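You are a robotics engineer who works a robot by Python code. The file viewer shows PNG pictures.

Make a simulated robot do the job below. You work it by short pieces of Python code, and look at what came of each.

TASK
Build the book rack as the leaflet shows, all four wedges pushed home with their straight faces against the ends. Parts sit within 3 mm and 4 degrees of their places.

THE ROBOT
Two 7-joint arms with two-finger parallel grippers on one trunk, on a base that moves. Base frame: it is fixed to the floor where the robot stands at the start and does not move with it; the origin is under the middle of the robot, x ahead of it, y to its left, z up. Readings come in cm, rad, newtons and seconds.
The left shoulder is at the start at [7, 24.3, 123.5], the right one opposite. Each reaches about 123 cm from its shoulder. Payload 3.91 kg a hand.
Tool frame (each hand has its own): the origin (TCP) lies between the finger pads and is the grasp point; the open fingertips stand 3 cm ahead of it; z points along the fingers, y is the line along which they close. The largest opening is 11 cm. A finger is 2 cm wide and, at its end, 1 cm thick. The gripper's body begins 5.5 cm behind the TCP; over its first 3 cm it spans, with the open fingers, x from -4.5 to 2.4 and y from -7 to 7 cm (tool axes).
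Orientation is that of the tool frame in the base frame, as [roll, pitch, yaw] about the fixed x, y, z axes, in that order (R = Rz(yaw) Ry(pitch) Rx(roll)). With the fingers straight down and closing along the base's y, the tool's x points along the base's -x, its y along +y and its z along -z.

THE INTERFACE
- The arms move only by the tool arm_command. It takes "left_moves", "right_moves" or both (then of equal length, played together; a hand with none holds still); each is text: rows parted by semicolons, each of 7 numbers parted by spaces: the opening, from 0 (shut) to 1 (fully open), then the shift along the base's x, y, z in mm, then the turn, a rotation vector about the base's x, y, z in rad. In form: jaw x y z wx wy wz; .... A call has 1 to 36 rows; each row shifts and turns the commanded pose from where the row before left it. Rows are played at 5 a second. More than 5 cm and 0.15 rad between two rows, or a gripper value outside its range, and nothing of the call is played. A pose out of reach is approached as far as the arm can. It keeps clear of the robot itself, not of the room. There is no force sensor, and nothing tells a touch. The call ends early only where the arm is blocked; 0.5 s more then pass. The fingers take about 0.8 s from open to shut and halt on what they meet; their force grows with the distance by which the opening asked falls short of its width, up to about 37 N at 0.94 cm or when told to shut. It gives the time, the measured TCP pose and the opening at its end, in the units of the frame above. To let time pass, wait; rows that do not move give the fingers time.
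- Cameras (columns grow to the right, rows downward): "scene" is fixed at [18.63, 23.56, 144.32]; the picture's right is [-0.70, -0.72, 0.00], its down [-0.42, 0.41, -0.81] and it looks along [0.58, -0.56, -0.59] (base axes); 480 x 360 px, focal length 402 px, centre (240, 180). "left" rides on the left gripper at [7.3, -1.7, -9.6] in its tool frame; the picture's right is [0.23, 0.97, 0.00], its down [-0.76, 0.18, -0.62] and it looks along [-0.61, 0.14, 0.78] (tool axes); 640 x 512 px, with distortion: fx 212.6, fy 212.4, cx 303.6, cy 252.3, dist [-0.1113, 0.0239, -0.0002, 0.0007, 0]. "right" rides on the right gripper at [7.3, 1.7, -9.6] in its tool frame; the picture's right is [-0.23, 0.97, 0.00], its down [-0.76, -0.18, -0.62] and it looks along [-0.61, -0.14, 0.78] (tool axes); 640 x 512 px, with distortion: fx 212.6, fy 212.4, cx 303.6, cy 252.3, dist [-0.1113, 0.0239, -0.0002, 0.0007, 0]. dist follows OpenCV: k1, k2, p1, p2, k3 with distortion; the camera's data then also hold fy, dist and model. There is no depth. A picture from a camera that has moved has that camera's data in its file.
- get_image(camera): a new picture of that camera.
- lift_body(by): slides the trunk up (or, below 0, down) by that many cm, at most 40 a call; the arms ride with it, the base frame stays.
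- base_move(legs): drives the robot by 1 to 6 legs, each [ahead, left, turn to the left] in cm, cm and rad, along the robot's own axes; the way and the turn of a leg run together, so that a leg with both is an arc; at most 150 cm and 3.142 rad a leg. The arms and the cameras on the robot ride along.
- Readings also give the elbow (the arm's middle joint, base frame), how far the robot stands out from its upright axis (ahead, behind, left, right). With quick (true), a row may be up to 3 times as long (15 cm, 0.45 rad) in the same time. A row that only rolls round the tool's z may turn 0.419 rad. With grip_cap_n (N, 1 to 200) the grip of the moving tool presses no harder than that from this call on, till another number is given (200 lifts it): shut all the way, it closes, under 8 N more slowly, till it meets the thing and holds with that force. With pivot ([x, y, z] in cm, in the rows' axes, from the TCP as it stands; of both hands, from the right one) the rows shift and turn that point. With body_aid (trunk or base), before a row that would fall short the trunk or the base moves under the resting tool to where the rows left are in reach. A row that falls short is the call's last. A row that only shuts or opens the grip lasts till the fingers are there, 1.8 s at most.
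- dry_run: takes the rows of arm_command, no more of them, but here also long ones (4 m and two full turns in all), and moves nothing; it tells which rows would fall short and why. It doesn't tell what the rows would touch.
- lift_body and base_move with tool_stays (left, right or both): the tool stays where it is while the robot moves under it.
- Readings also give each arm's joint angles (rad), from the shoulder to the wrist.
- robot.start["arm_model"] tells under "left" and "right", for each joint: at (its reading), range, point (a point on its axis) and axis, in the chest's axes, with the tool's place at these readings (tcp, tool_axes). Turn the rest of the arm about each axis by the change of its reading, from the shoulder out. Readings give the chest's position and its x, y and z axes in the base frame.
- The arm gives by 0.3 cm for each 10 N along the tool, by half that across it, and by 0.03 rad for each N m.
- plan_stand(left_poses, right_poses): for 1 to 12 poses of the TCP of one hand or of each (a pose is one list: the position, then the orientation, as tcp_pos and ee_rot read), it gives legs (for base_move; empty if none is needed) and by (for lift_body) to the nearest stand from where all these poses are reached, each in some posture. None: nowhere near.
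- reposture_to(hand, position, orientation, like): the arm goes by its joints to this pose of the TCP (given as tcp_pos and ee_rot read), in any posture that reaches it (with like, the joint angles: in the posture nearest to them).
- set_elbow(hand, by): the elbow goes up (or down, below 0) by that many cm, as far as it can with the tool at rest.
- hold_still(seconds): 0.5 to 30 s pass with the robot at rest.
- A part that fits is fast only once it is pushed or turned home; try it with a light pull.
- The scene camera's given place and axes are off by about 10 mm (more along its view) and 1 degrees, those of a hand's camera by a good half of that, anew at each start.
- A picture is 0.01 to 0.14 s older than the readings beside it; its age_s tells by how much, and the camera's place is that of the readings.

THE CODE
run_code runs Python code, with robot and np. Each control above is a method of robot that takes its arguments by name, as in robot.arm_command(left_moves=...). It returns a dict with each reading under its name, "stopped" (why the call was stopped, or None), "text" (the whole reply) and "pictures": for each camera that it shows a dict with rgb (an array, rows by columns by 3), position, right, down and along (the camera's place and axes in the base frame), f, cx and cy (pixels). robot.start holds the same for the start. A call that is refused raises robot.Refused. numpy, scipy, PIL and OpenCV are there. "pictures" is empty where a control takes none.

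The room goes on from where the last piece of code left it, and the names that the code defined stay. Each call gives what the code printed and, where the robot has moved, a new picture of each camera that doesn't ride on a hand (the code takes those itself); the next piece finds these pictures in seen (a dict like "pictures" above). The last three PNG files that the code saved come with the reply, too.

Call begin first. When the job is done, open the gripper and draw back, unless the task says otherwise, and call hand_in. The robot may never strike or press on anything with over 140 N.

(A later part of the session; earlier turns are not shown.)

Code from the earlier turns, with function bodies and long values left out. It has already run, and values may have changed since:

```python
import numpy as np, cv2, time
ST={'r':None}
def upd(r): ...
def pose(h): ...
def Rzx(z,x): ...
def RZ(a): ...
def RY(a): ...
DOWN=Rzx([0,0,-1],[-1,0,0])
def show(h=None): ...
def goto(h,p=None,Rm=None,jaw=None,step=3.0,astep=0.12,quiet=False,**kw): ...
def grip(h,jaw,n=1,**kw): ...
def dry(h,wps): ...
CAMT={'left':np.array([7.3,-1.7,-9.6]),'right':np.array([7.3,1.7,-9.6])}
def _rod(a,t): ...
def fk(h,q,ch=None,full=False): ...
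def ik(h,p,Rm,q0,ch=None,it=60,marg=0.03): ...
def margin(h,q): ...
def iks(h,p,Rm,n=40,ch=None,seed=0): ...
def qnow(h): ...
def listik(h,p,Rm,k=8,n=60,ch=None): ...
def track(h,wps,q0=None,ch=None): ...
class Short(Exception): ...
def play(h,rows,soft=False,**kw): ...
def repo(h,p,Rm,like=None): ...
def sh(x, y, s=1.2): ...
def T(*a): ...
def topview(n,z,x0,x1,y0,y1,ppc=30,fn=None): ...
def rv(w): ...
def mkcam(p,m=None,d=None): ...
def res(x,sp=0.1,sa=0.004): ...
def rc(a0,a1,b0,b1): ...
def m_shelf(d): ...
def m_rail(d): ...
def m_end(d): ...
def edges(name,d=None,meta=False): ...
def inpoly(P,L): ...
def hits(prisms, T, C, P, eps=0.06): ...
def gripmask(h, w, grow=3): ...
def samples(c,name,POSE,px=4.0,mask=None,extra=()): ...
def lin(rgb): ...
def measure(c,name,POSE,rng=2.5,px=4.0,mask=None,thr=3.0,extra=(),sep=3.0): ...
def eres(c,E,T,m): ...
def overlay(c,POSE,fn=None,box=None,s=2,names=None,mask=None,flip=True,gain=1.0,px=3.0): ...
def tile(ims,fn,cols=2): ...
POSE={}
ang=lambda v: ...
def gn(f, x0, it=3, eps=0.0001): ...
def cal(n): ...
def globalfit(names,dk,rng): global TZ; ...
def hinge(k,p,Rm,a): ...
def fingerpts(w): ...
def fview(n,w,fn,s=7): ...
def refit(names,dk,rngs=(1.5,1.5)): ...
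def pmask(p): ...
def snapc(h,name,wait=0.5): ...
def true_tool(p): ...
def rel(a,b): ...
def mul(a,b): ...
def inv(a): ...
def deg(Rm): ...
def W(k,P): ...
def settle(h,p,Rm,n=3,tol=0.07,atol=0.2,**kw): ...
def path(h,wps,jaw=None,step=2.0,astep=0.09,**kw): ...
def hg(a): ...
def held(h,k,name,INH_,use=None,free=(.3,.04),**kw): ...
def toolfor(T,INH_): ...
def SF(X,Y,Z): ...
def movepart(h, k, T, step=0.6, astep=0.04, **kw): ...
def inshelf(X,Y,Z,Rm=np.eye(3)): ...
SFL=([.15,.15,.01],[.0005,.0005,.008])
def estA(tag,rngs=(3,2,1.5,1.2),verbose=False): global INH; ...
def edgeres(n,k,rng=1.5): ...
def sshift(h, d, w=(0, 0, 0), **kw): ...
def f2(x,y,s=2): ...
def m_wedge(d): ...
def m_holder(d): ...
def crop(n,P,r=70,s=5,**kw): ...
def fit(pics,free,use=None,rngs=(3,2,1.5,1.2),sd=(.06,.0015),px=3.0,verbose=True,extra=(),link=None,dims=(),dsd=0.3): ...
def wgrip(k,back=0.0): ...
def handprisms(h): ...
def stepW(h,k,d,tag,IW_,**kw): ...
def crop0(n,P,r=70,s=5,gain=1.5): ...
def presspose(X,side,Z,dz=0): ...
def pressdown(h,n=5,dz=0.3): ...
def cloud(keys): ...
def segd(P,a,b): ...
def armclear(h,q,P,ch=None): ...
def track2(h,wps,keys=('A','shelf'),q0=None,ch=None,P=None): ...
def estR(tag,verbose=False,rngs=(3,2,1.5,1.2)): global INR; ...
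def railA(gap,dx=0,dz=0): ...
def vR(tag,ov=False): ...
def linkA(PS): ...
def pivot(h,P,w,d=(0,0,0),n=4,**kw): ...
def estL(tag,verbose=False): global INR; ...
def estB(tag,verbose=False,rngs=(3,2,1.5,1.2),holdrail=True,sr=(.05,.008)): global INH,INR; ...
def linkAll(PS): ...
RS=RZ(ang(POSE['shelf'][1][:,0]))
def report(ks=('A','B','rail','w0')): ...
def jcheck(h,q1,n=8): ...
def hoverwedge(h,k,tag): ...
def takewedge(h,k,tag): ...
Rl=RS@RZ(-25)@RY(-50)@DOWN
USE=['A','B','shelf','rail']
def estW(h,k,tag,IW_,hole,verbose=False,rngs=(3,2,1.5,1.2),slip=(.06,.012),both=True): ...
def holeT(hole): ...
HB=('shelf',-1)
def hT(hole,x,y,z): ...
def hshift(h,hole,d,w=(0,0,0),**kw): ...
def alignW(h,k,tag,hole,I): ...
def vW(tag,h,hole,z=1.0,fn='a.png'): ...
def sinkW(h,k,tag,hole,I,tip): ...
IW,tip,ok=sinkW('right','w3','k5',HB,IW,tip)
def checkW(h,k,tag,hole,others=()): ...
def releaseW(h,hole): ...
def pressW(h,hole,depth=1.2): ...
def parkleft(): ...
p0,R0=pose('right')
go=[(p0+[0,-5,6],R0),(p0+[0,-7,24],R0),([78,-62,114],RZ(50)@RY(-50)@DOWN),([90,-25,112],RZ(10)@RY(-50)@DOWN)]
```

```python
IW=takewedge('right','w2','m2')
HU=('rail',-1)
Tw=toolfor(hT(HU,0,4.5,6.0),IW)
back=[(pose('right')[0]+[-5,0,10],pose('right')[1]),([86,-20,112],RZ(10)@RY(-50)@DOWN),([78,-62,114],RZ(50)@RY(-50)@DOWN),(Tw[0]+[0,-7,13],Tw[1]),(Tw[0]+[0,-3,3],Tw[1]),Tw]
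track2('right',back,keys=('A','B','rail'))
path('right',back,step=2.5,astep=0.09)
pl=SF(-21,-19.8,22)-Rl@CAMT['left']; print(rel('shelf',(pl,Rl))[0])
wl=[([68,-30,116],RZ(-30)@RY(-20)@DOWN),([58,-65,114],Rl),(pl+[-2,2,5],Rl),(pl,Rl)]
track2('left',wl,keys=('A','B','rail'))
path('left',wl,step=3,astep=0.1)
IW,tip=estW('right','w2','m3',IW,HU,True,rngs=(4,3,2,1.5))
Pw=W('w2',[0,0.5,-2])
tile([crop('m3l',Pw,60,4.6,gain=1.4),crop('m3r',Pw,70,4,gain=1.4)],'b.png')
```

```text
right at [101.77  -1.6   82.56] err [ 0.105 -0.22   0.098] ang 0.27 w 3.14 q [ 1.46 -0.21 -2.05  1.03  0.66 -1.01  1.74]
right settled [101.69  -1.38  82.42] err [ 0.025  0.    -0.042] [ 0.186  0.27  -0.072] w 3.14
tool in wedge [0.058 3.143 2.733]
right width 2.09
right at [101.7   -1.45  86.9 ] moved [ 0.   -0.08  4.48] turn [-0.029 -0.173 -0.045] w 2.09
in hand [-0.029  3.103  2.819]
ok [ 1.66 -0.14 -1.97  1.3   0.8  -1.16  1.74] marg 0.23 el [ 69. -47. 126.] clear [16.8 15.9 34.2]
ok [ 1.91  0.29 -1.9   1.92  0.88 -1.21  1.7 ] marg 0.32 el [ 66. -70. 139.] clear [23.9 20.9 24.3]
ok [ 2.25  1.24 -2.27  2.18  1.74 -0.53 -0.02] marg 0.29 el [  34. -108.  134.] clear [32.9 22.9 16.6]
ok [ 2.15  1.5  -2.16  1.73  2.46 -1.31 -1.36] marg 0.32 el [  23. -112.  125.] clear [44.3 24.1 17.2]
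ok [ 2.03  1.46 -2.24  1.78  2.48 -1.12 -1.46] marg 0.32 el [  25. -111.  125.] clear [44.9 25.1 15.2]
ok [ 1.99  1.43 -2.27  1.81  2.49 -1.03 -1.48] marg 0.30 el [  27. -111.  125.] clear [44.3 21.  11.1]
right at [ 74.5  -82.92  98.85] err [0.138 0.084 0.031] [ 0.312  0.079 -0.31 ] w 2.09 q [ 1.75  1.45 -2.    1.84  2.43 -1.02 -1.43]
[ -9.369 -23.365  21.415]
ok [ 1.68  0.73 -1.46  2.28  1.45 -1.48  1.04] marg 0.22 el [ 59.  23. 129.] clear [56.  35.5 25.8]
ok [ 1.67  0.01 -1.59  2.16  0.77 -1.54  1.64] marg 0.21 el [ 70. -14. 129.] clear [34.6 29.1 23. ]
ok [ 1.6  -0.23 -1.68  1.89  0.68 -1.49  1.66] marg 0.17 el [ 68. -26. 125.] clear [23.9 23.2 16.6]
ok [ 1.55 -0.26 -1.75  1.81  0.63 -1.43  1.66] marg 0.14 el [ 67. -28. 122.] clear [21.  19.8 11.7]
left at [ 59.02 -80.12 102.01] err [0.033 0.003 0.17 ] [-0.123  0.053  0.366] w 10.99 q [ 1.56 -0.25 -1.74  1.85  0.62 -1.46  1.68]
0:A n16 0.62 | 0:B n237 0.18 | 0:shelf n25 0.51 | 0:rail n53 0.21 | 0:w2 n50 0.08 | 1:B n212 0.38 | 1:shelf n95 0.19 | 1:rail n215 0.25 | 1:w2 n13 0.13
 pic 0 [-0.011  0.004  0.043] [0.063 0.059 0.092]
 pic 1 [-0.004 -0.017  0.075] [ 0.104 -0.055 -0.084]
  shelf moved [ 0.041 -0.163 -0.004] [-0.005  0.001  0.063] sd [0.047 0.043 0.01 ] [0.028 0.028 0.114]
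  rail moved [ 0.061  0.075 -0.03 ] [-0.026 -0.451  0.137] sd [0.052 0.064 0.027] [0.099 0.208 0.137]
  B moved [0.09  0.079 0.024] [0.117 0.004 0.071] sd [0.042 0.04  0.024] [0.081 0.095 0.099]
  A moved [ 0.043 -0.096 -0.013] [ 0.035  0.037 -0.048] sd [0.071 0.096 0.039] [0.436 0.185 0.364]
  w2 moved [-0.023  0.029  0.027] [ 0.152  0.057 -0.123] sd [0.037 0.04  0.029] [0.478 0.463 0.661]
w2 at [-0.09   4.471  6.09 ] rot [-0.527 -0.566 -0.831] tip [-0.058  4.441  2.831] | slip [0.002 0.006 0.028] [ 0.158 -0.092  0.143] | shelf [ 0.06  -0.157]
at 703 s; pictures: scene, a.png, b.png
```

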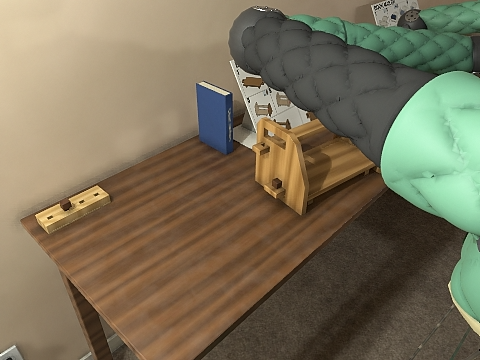

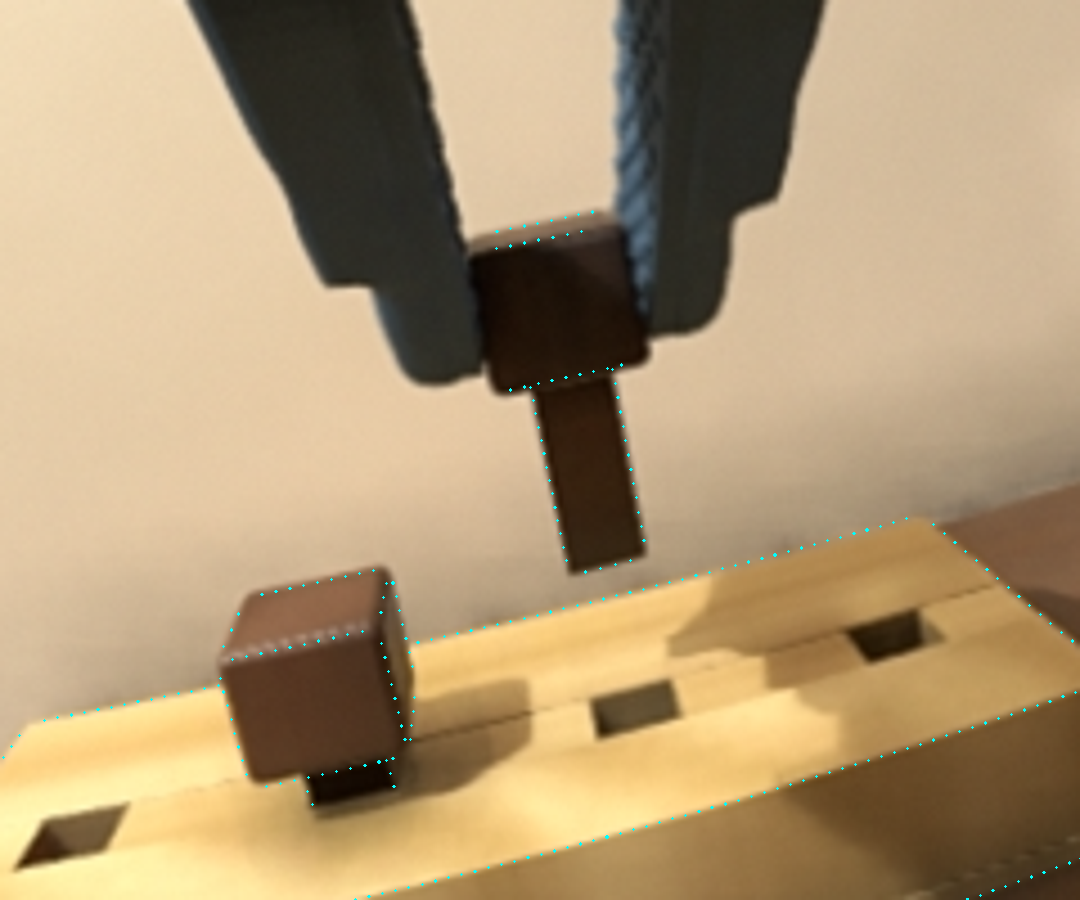

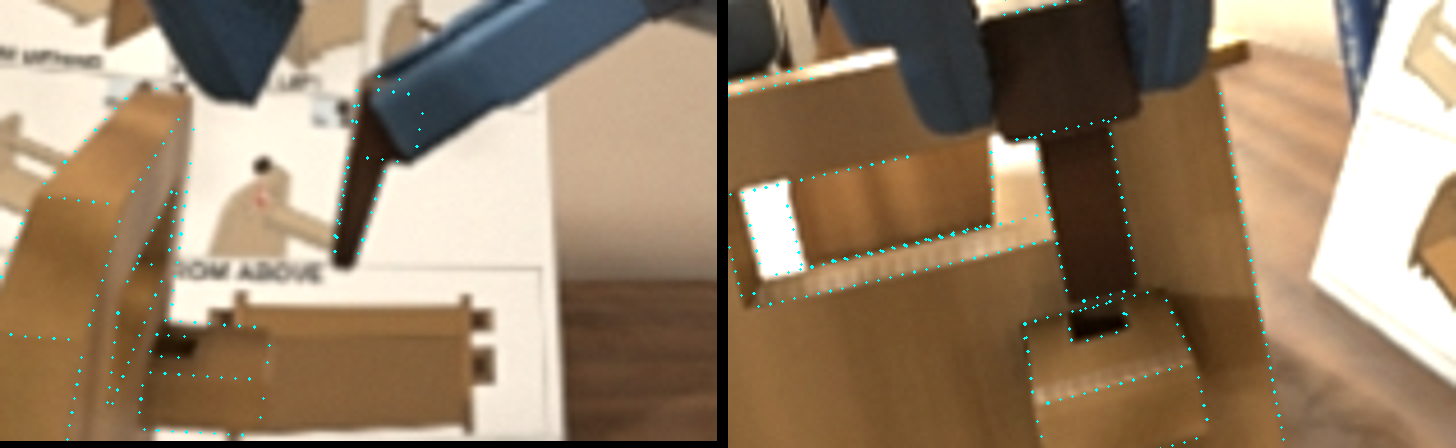

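```python
IW,tip=alignW('right','w2','m4',HU,IW); vW('m4','right',HU); print(rel('B','rail')[0])
```

```text
w2 at [0.012 0.964 4.344] rot [-0.306 -0.041  0.335] tip [0.014 0.946 1.084] | slip [-0.     0.005 -0.036] [ 0.062 -0.289  0.011] | shelf [-0.002 -0.034]
w2 at [0.023 0.344 3.664] rot [-0.341 -0.071 -0.212] tip [0.027 0.325 0.404] | slip [-0.001 -0.003 -0.007] [ 0.118 -0.254  0.116] | shelf [ 0.038 -0.001]
w2 at [0.018 0.211 3.527] rot [-0.207  0.081 -0.079] tip [0.013 0.199 0.267] | slip [ 0.027  0.007 -0.021] [ 0.051  0.13  -0.129] | shelf [-0.102 -0.015]
[ 6.262 15.793 13.894]
at 707 s; pictures: scene, a.png
```

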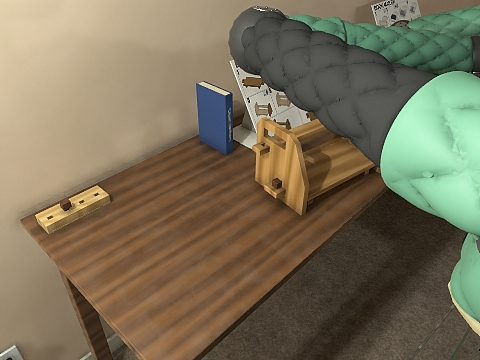

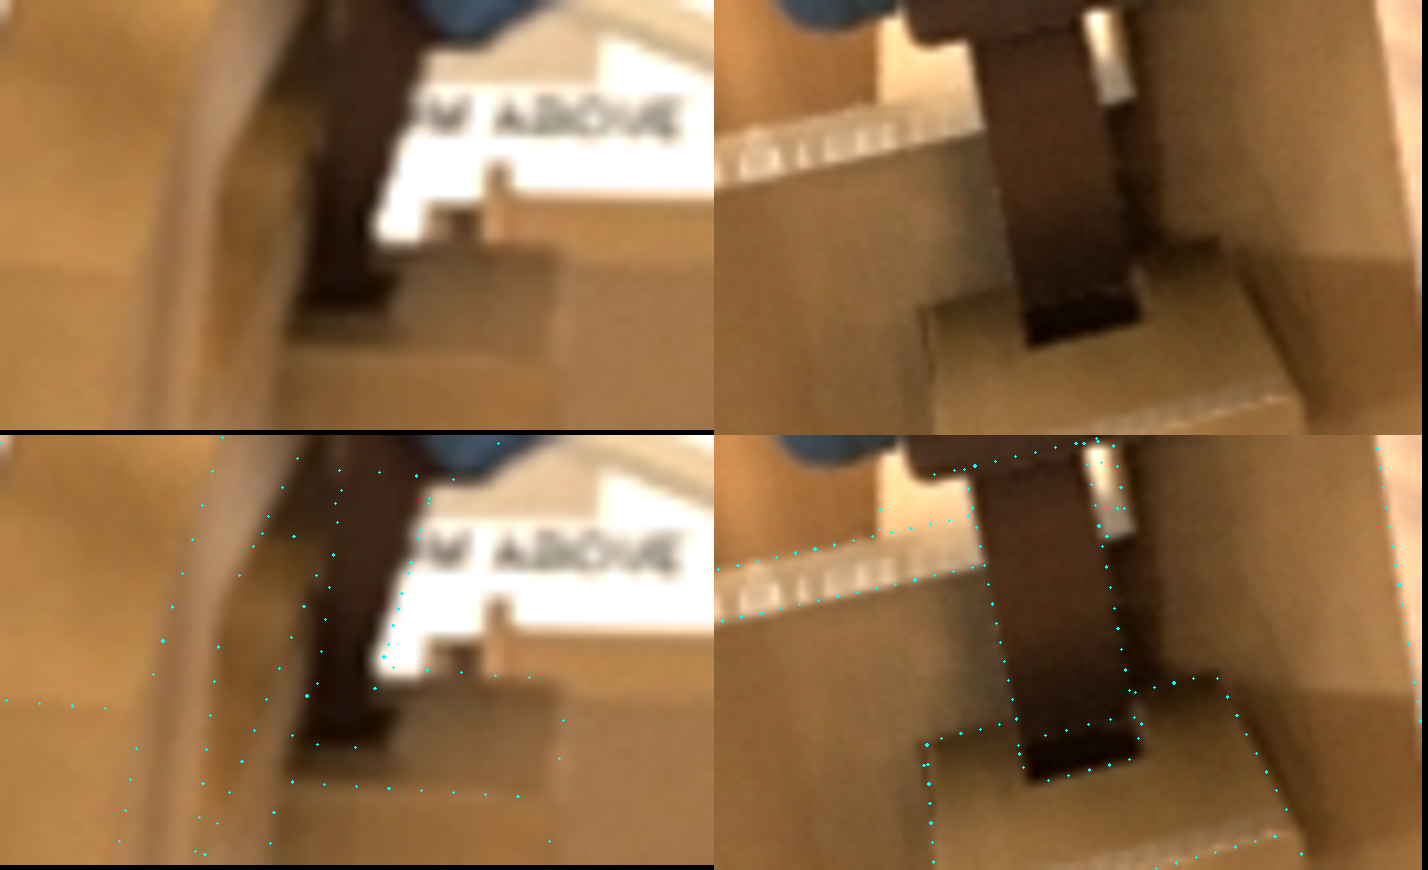

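```python
IW,tip,ok=sinkW('right','w2','m5',HU,IW,tip); vW('m5','right',HU); report(('A','B','rail'))
```

```text
w2 at [-0.054  0.248  2.868] rot [-0.089  0.1   -0.192] tip [-0.06   0.243 -0.392] | slip [ 0.012 -0.008 -0.023] [ 0.14   0.034 -0.036] | shelf [ 0.018 -0.031]
w2 at [-0.037  0.223  1.881] rot [ 0.12  -0.016 -0.267] tip [-0.036  0.23  -1.379] | slip [ 0.005  0.002 -0.02 ] [-0.052  0.142  0.096] | shelf [0.001 0.026]
w2 at [0.    0.175 0.82 ] rot [ 0.459 -0.103 -0.283] tip [ 0.006  0.201 -2.439] | slip [0.018 0.01  0.002] [-0.024  0.252  0.009] | shelf [-0.054  0.01 ]
w2 at [0.01  0.152 0.237] rot [ 0.321 -0.078 -0.389] tip [ 0.015  0.171 -3.023] | slip [-0.007  0.023  0.003] [ 0.067 -0.158  0.027] | shelf [0.013 0.004]
w2 at [-0.018  0.141  0.113] rot [ 0.178 -0.137 -0.583] tip [-0.01   0.151 -3.147] | slip [ 0.008 -0.02  -0.02 ] [ 0.041 -0.175  0.098] | shelf [ 0.054 -0.019]
w2 at [-0.017  0.312  0.155] rot [-0.357 -0.178 -0.591] tip [-0.007  0.292 -3.105] | slip [ 0.039  0.002 -0.101] [-0.049 -0.483  0.02 ] | shelf [ 0.013 -0.011]
w2 at [-0.013  0.436  0.198] rot [-0.909 -0.218 -0.471] tip [-0.001  0.384 -3.062] | slip [ 0.043  0.012 -0.093] [-0.026 -0.423 -0.019] | shelf [ 0.004 -0.011]
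A [ 0.    15.823 -4.416] [-0.238 -0.013  0.011]
B [ -0.02  -15.724  -4.414] [-0.577  0.022 -0.062]
rail [6.181 0.237 9.573] [-0.046 -0.622 -0.032]
at 720 s; pictures: scene, a.png
```

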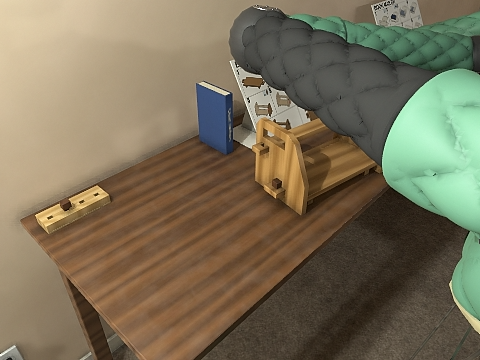

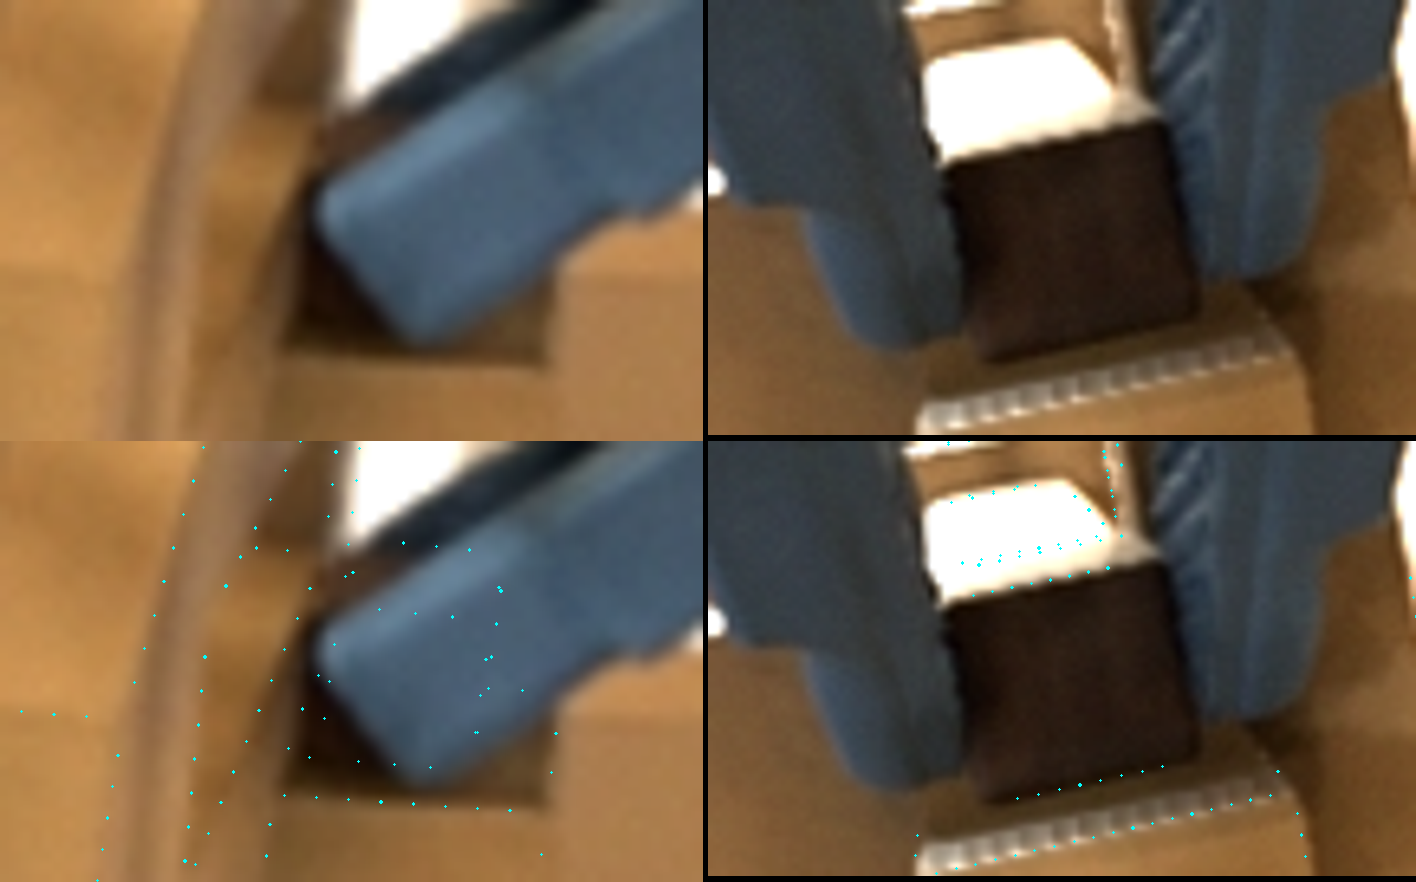

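```python
releaseW('right',HU); checkW('right','w2','m6',HU)
pressW('right',HU,1.1); checkW('right','w2','m7',HU); vW('m7','right',HU)
```

```text
right width 3.27
w2 sits [-0.083  0.08   0.085] [ 0.222 -0.034  0.124]
A [ 0.002 15.76  -4.416] [-0.282 -0.012  0.031]
B [ -0.005 -15.788  -4.471] [ 0.075 -0.006 -0.057]
rail [6.203 0.023 9.535] [ 0.048 -0.529  0.033]
right settled [ 74.79 -78.77  94.81] err [-0.123 -0.086  0.003] [-0.031 -0.465  0.09 ] w 0.02
cmd -0.28 moved [-0.045 -0.026 -0.19 ]
cmd -0.55 moved [-0.115 -0.014 -0.431]
cmd -0.83 moved [-0.123 -0.025 -0.471]
cmd -1.10 moved [-0.153 -0.029 -0.501]
right width 0.02
w2 sits [-0.084  0.107  0.093] [ 0.309 -0.564  0.167]
A [ 0.004 15.823 -4.417] [-0.283 -0.007  0.014]
B [ -0.021 -15.712  -4.45 ] [ 0.098  0.045 -0.1  ]
rail [6.2   0.126 9.538] [-0.03  -0.533 -0.015]
at 733 s; pictures: scene, a.png
```

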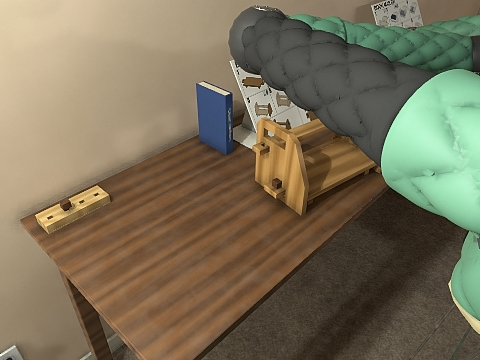

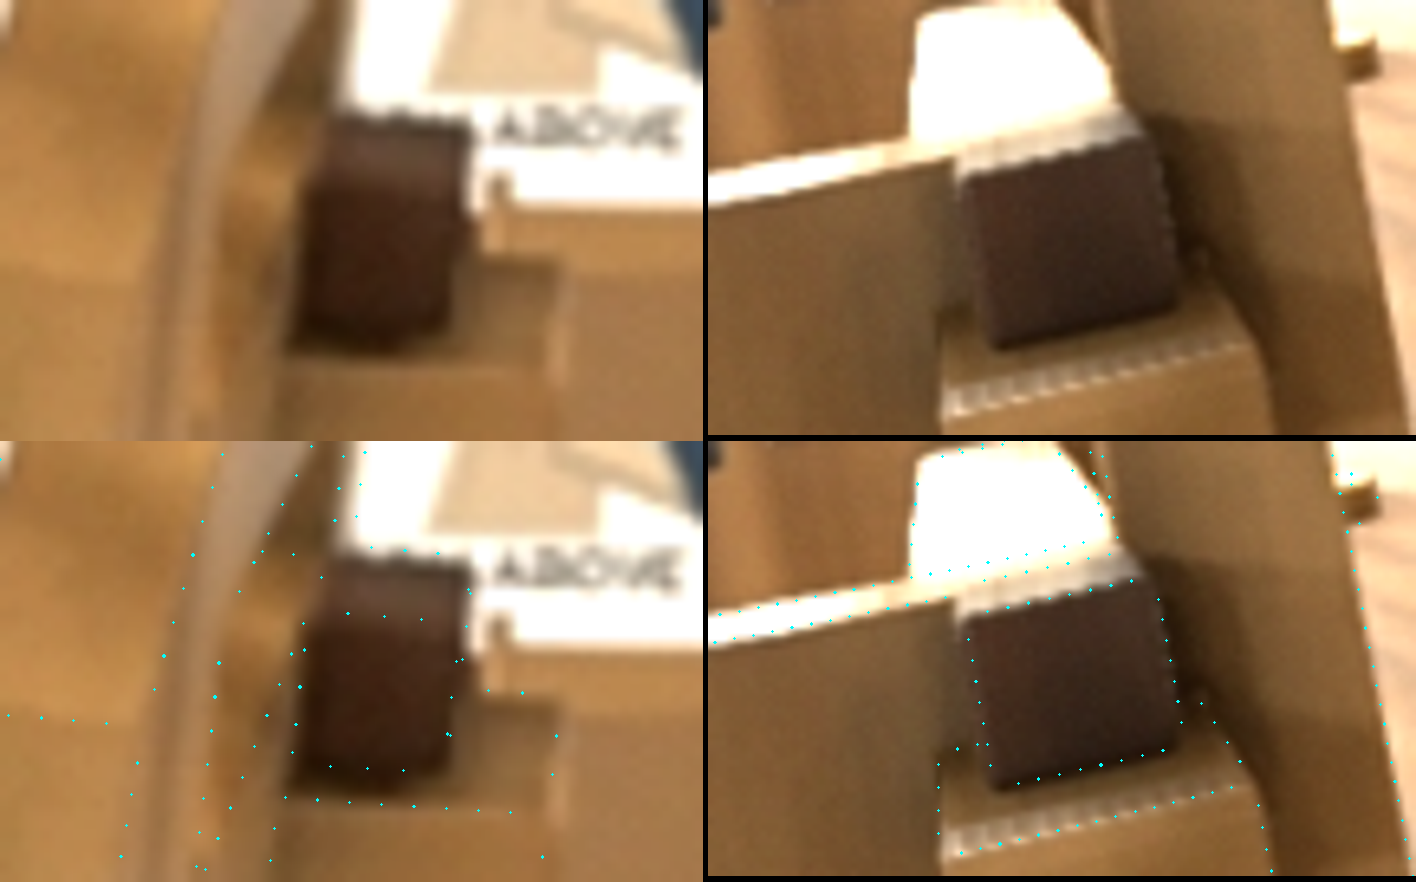

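```python
parkleft()
p0,R0=pose('right'); path('right',[(p0+[0,-5,5],R0),(p0+[-2,-6,17],R0)],jaw=1.0,step=3)
r=upd(robot.base_move(legs=[[-11,0,0]])); print(r['robot x, y, heading'],r['stopped']); show()
wl=[([85,4,102],RY(-40)@DOWN)]
track2('left',wl+[wgrip('w1')],keys=('A','B','rail'))
path('left',wl,jaw=0.28,step=3)
hoverwedge('left','w1','n1')
```

```text
left at [ 70.84  10.12 115.88] err [-0.16  0.12 -0.12] [-0.47  -0.059 -0.115] w 10.99 q [ 1.68  1.34 -1.48  2.09  1.7  -1.72  0.23]
right at [ 72.61 -87.76 113.5 ] err [ 0.05 -0.24 -0.05] [ 0.026  0.284 -0.019] w 11.01 q [ 1.62  1.55 -1.63  1.81  2.59 -1.24 -1.4 ]
[-1.96, -34.9, -0.003] None
left p [ 59.52  10.06 116.11] z [ 0.006  0.001 -1.   ] x [-0.865  0.503 -0.005] w 10.99 q [ 1.69  1.34 -1.47  2.09  1.7  -1.74  0.23] el [ 21.  41. 126.]
right p [ 61.14 -87.65 113.65] z [ 0.109  0.86  -0.498] x [-0.045 -0.496 -0.867] w 11.01 q [ 1.62  1.56 -1.63  1.81  2.59 -1.24 -1.4 ] el [   9. -113.  124.]
ok [ 1.44  1.06 -1.54  1.81  0.95 -1.02  0.92] marg 0.35 el [ 34.  35. 120.] clear [67.5 44.2 41.7]
ok [ 1.21  0.75 -1.55  1.27  0.55 -0.64  1.12] marg 0.75 el [ 44.  24. 109.] clear [59.8 36.6 36.6]
left at [ 85.28   3.92 101.87] err [ 0.28 -0.08 -0.13] [-0.026 -0.107  0.069] w 3.06 q [ 1.44  1.08 -1.53  1.83  0.95 -1.03  0.92]
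left at [96.99  2.66 90.07] err [-0.082  0.    -0.221] [ 0.006  0.32  -0.068] w 3.06 q [ 1.27  0.89 -1.53  1.52  0.58 -0.78  1.12]
[63.7, 38.4, 38.2]
left at [99.02  2.74 84.39] err [-0.052  0.08   0.099] ang 0.17 w 3.06 q [ 1.21  0.83 -1.53  1.41  0.52 -0.7   1.15]
left settled [98.97  2.52 84.25] err [-0.102 -0.14  -0.041] [ 0.168 -0.132  0.17 ] w 3.06
[61.9, 37.0, 37.0]
tool in wedge [-0.133  5.619  4.639] [104.577   2.903  79.605] [104.947   0.854  75.974] [ 0.     0.     0.014  0.    -0.    -0.   ]
at 755 s; pictures: scene, a.png
```

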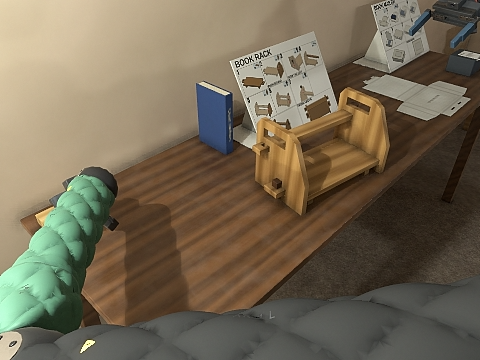

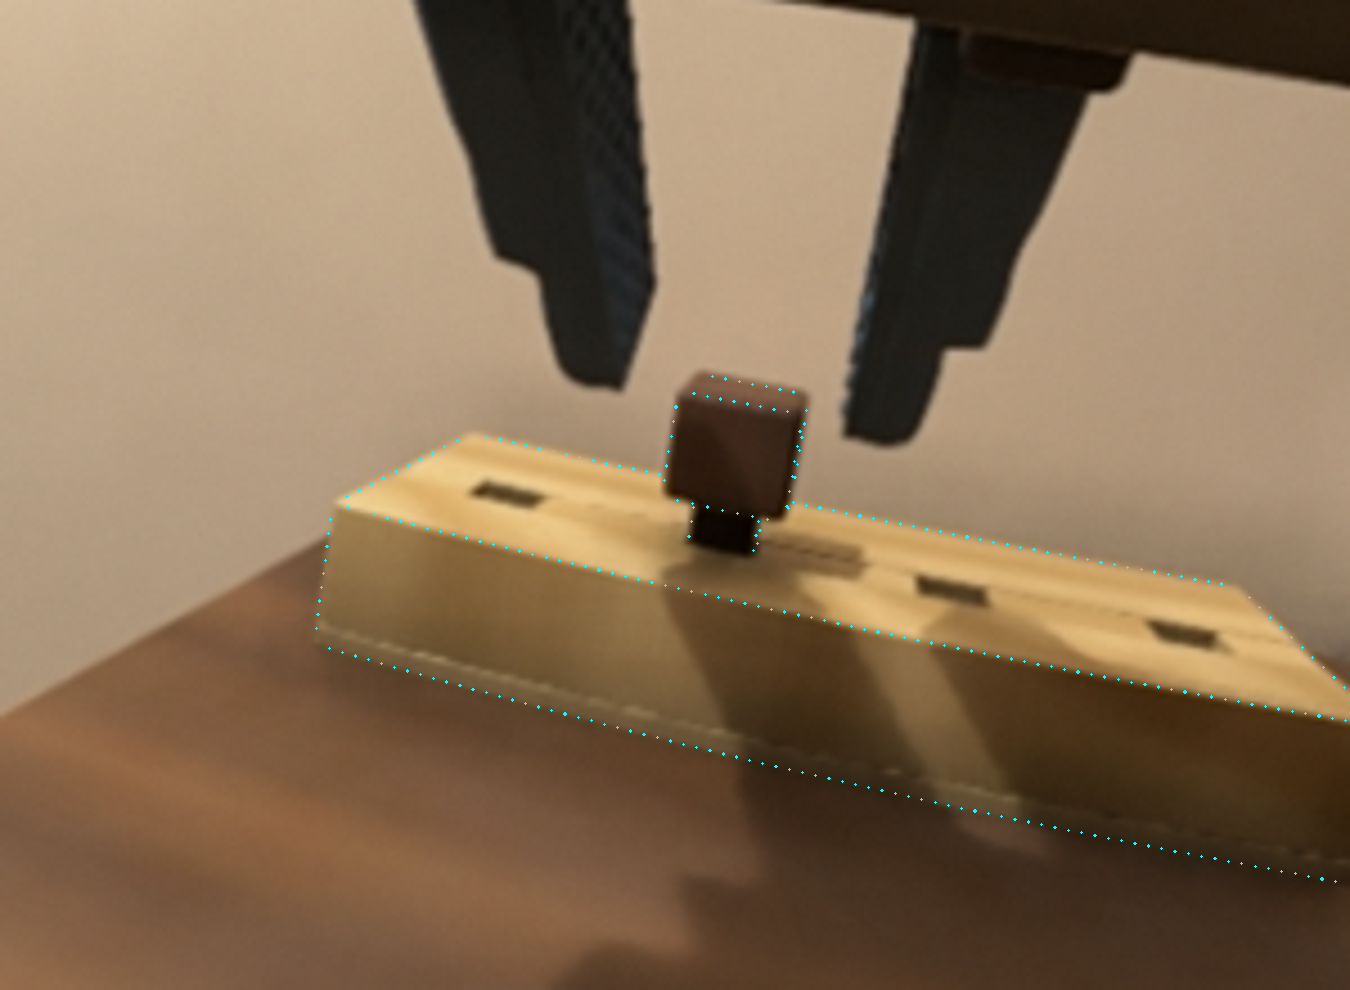

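```python
IW=takewedge('left','w1','n2')
HL=('rail',1)
Tw=toolfor(hT(HL,0,4.5,6.0),IW)
wl=[(pose('left')[0]+[-5,0,10],pose('left')[1]),([88,-8,102],RZ(-40)@RY(-50)@DOWN),(Tw[0]+[1,8,3],Tw[1]),Tw]
track2('left',wl,keys=('A','B','rail'))
Rr=RS@RZ(20)@RY(-50)@DOWN; pr_=SF(-20,19.8,21)-Rr@CAMT['right']; print(rel('shelf',(pr_,Rr))[0])
wr=[([66,-62,114],RS@RZ(50)@RY(-50)@DOWN),(pr_+[-1,-6,8],Rr),(pr_,Rr)]
track2('right',wr,keys=('A','B','rail')); dry('right',wr)
path('right',wr,step=3,astep=0.1)
path('left',wl,step=2.5,astep=0.09)
IW,tip=estW('left','w1','n3',IW,HL,True,rngs=(5,3,2,1.5)); report(('A','B','rail')); print('rail in A',rel('A','rail')[0])
Pw=W('w1',[0,0.5,-2])
tile([crop('n3r',Pw,60,4.6,gain=1.2),crop('n3l',Pw,70,4,gain=1.2)],'b.png')
```

```text
left at [101.36   2.88  82.51] err [-0.07   0.123  0.105] ang 0.45 w 3.06 q [ 1.2   0.78 -1.52  1.32  0.54 -0.66  1.12]
left settled [101.52   2.74  82.3 ] err [ 0.09  -0.017 -0.105] [-0.314  0.189  0.091] w 3.06
tool in wedge [0.032 3.136 2.77 ]
left width 2.11
left at [101.46   2.75  86.88] moved [-0.03 -0.05  4.34] turn [-0.006  0.114 -0.   ] w 2.11
in hand [-0.082  3.081  2.844]
ok [ 1.34  0.91 -1.51  1.57  0.67 -0.84  1.06] marg 0.94 el [ 41.  30. 116.] clear [62.2 38.2 38.1]
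ok [ 1.48  0.98 -1.63  1.73  1.42 -0.58  0.1 ] marg 0.79 el [ 38.  32. 121.] clear [64.5 40.3 34.6]
ok [ 1.36  0.73 -1.45  1.6   2.13 -1.01 -1.04] marg 0.74 el [ 47.  23. 115.] clear [59.3 29.4 19.6]
ok [ 1.35  0.63 -1.49  1.6   2.06 -0.91 -0.96] marg 0.77 el [ 50.  18. 114.] clear [55.5 20.9 11. ]
[-8.086 22.259 20.419]
ok [ 1.72  1.3  -1.69  2.25  1.4  -0.72  0.29] marg 0.27 el [  23. -110.  126.] clear [51.  26.2 18.5]
ok [ 1.6   0.78 -1.67  2.34  0.66 -1.34  1.47] marg 0.16 el [ 46. -94. 125.] clear [31.8 26.1 16.6]
ok [ 1.5   0.63 -1.73  2.25  0.51 -1.36  1.56] marg 0.20 el [ 51. -88. 120.] clear [23.1 19.5 10.2]
every row is in reach
right at [ 65.59 -35.21 100.85] err [-0.071 -0.022  0.068] [-0.105  0.191  0.269] w 11.01 q [ 1.5   0.64 -1.72  2.27  0.52 -1.39  1.55]
left at [ 80.07 -34.86  98.76] err [ 0.138 -0.058  0.026] [-0.361  0.073 -0.274] w 2.11 q [ 1.34  0.64 -1.46  1.63  2.04 -0.92 -0.94]
0:A n238 0.10 | 0:B n11 0.21 | 0:shelf n46 0.45 | 0:rail n46 0.38 | 0:w1 n39 0.24 | 1:A n211 0.31 | 1:shelf n97 0.20 | 1:rail n209 0.31 | 1:w1 n14 0.22
 pic 0 [-0.025 -0.031  0.027] [-0.023  0.055 -0.019]
 pic 1 [-0.023  0.063  0.069] [-0.031 -0.022  0.005]
  shelf moved [ 0.096  0.069 -0.003] [-0.005  0.    -0.023] sd [0.046 0.042 0.01 ] [0.028 0.028 0.102]
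  rail moved [0.107 0.005 0.022] [ 0.101  0.143 -0.05 ] sd [0.054 0.049 0.027] [0.084 0.214 0.147]
  B moved [ 0.089 -0.018  0.024] [-0.007 -0.032  0.017] sd [0.07  0.096 0.04 ] [0.437 0.186 0.365]
  A moved [ 0.141  0.033 -0.044] [ 0.369  0.056 -0.049] sd [0.041 0.039 0.024] [0.076 0.092 0.083]
  w1 moved [-0.021 -0.046  0.011] [-0.081  0.078  0.141] sd [0.037 0.04  0.028] [0.542 0.542 0.667]
w1 at [-0.039  4.402  6.015] rot [-0.541 -0.13  -0.105] tip [-0.031  4.371  2.755] | slip [0.005 0.009 0.021] [-0.112 -0.059 -0.116] | shelf [0.087 0.08 ]
A [ 0.047 15.792 -4.457] [ 0.081  0.092 -0.012]
B [ -0.012 -15.8    -4.425] [ 0.099  0.012 -0.06 ]
rail [6.218 0.065 9.562] [ 0.058 -0.379 -0.042]
rail in A [  6.153 -15.706  14.051]
at 775 s; pictures: scene, a.png, b.png
```

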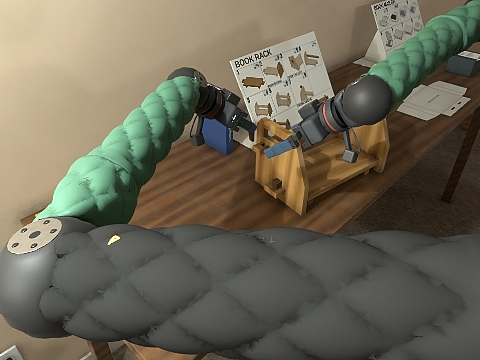

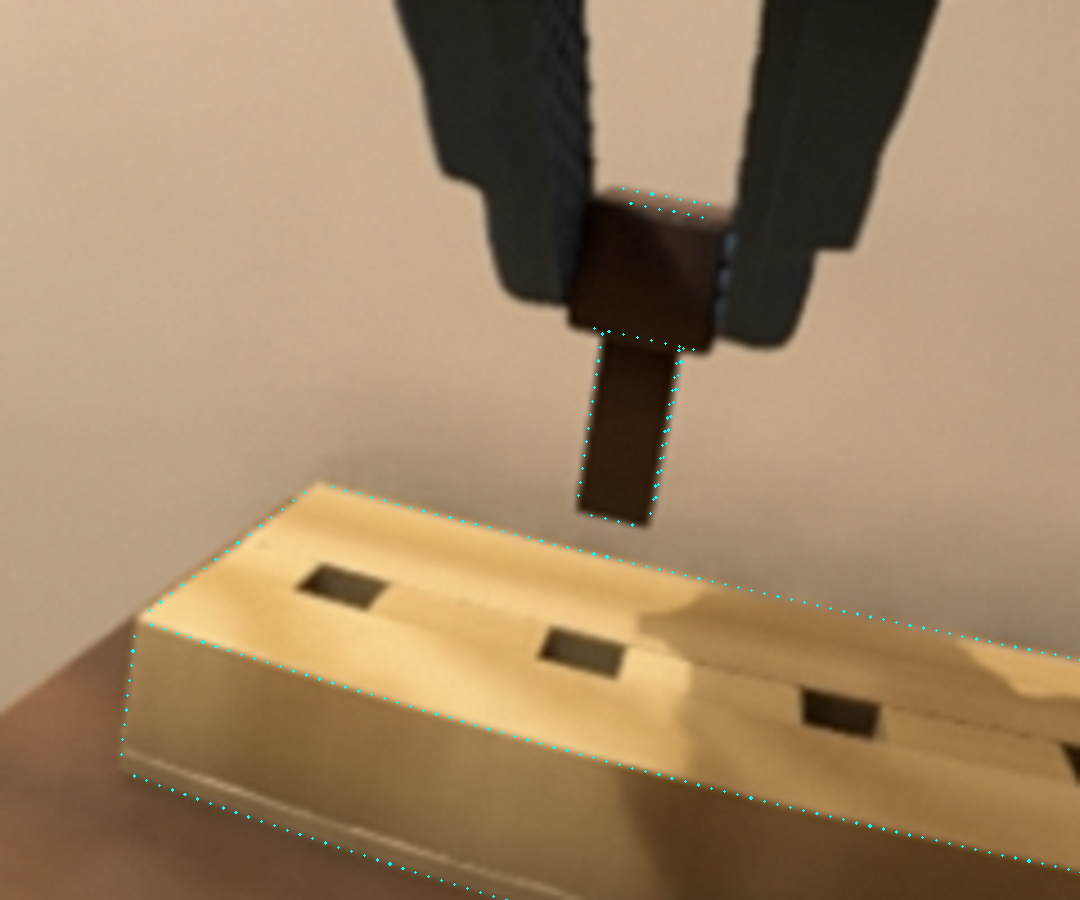

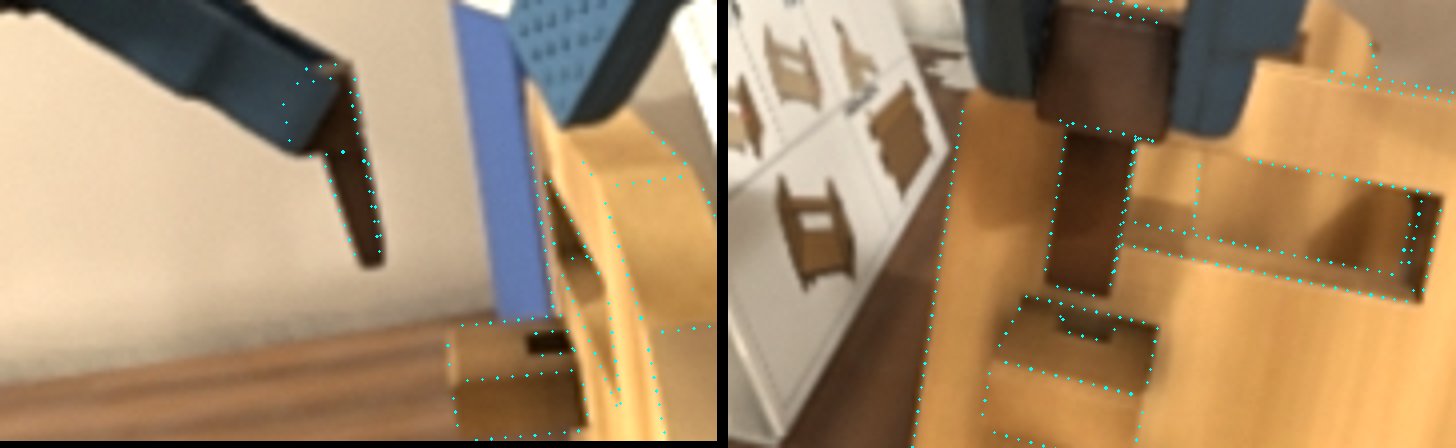

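```python
IW,tip=alignW('left','w1','n4',HL,IW); vW('n4','left',HL)
```

```text
w1 at [0.01  0.924 4.281] rot [0.197 0.017 0.079] tip [0.009 0.935 1.021] | slip [-0.02   0.004 -0.006] [-0.162 -0.015 -0.102] | shelf [0.098 0.136]
w1 at [-0.014  0.237  3.606] rot [-0.56  -0.276 -0.049] tip [0.002 0.205 0.346] | slip [ 0.048 -0.022  0.047] [-0.123 -0.736  0.175] | shelf [-0.035 -0.036]
at 779 s; pictures: scene, a.png
```

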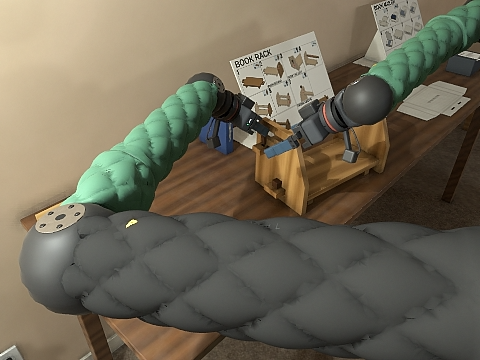

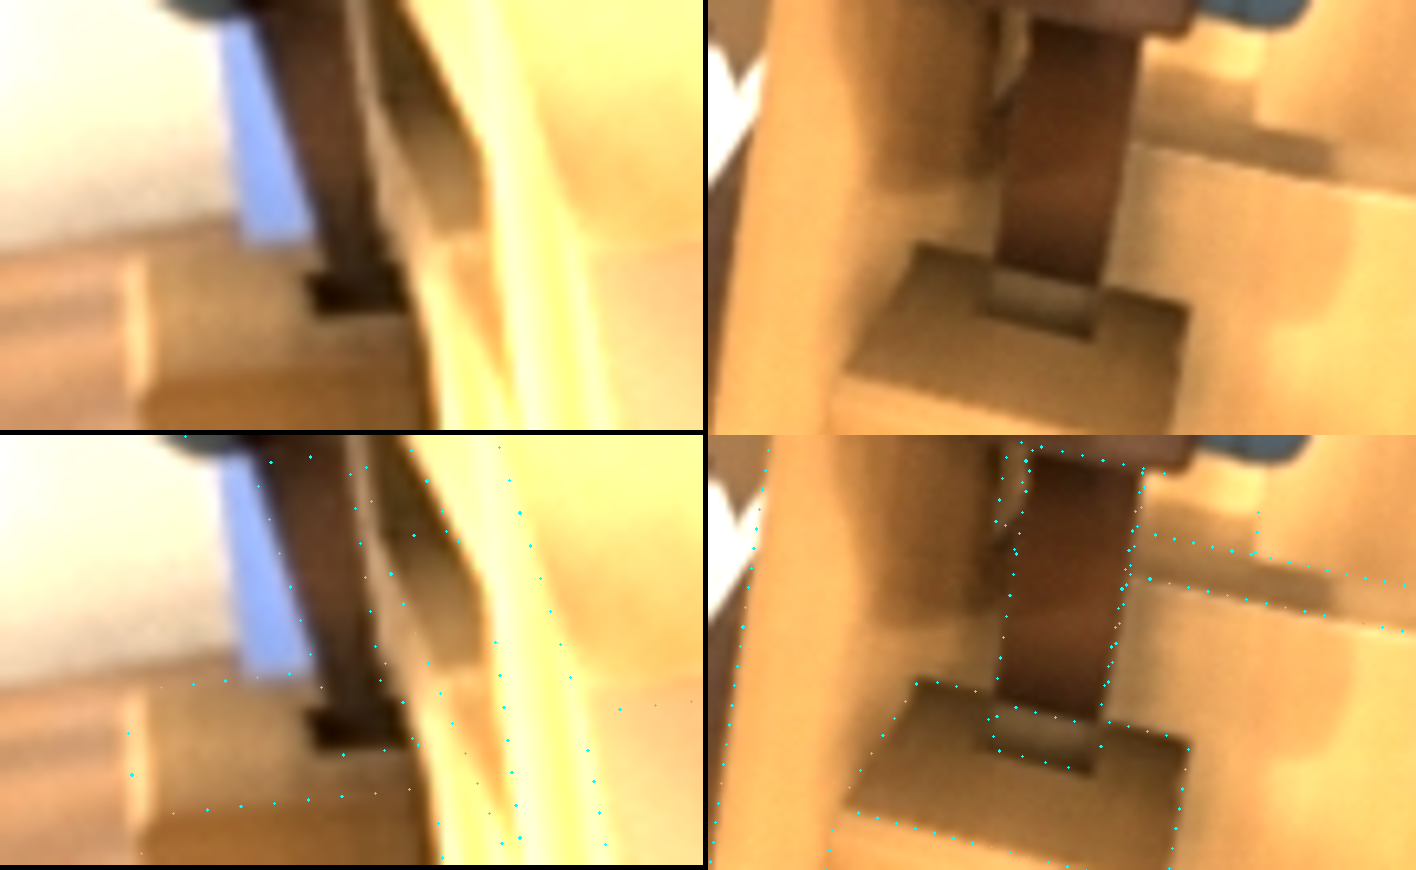

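```python
IW,tip,ok=sinkW('left','w1','n5',HL,IW,tip); print(ok); vW('n5','left',HL)
```

```text
w1 at [-0.044  0.285  2.886] rot [-0.925 -0.403 -0.102] tip [-0.021  0.233 -0.373] | slip [ 0.009  0.01  -0.009] [ 0.032 -0.27   0.04 ] | shelf [0.019 0.005]
w1 at [-0.089  0.124  2.027] rot [-1.493 -0.374 -0.133] tip [-0.067  0.039 -1.232] | slip [-0.055 -0.068  0.001] [-0.015 -0.488  0.069] | shelf [-0.033 -0.017]
w1 at [-0.114  0.184  1.028] rot [-1.44  -0.341  0.045] tip [-0.095  0.102 -2.231] | slip [-0.029 -0.03  -0.013] [-0.012  0.073  0.002] | shelf [ 0.029 -0.154]
w1 at [-0.144  0.1    0.455] rot [-0.872 -0.489  0.285] tip [-0.116  0.051 -2.805] | slip [ 0.009 -0.031  0.002] [-0.026  0.551 -0.006] | shelf [-0.018 -0.025]
w1 at [-0.095  0.107  0.23 ] rot [-0.346 -0.577  0.364] tip [-0.063  0.087 -3.03 ] | slip [ 0.004  0.058 -0.016] [-0.132  0.492  0.044] | shelf [0.02  0.023]
w1 at [-0.115  0.116  0.163] rot [-0.141 -0.756  0.194] tip [-0.072  0.108 -3.097] | slip [-0.003 -0.017 -0.011] [-0.06   0.287  0.132] | shelf [-0.053  0.025]
w1 at [-0.121  0.107  0.153] rot [-0.09  -0.949  0.239] tip [-0.067  0.102 -3.106] | slip [ 0.004 -0.01   0.008] [-0.089  0.125  0.107] | shelf [-0.009 -0.017]
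w1 at [-0.123  0.096  0.139] rot [-0.097 -1.075  0.053] tip [-0.062  0.09  -3.12 ] | slip [ 0.003 -0.008  0.022] [-0.076  0.139  0.165] | shelf [-0.03   0.001]
True
at 793 s; pictures: scene, a.png
```

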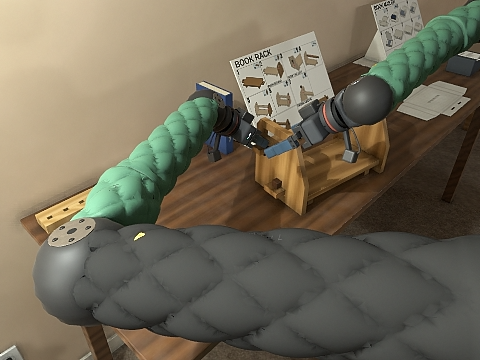

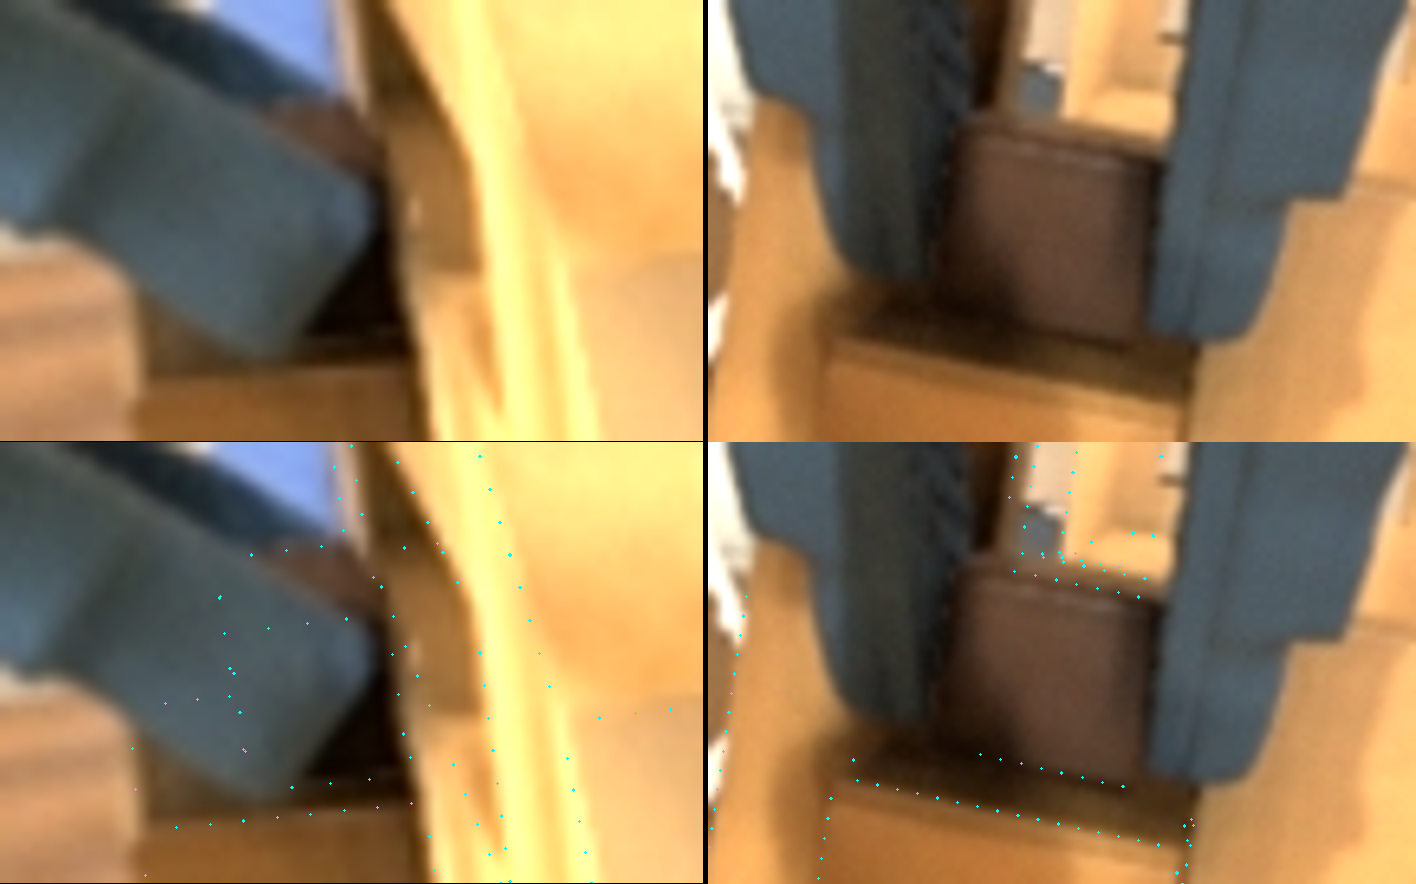

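```python
releaseW('left',HL); checkW('left','w1','n6',HL); vW('n6','left',HL)
```

```text
left width 3.27
w1 sits [0.125 0.04  0.051] [-0.118  0.484 -0.159]
A [ 0.052 15.875 -4.408] [0.168 0.079 0.071]
B [ -0.005 -15.817  -4.421] [ 0.179 -0.037  0.002]
rail [6.233 0.046 9.567] [ 0.068 -0.253 -0.063]
at 797 s; pictures: scene, a.png
```

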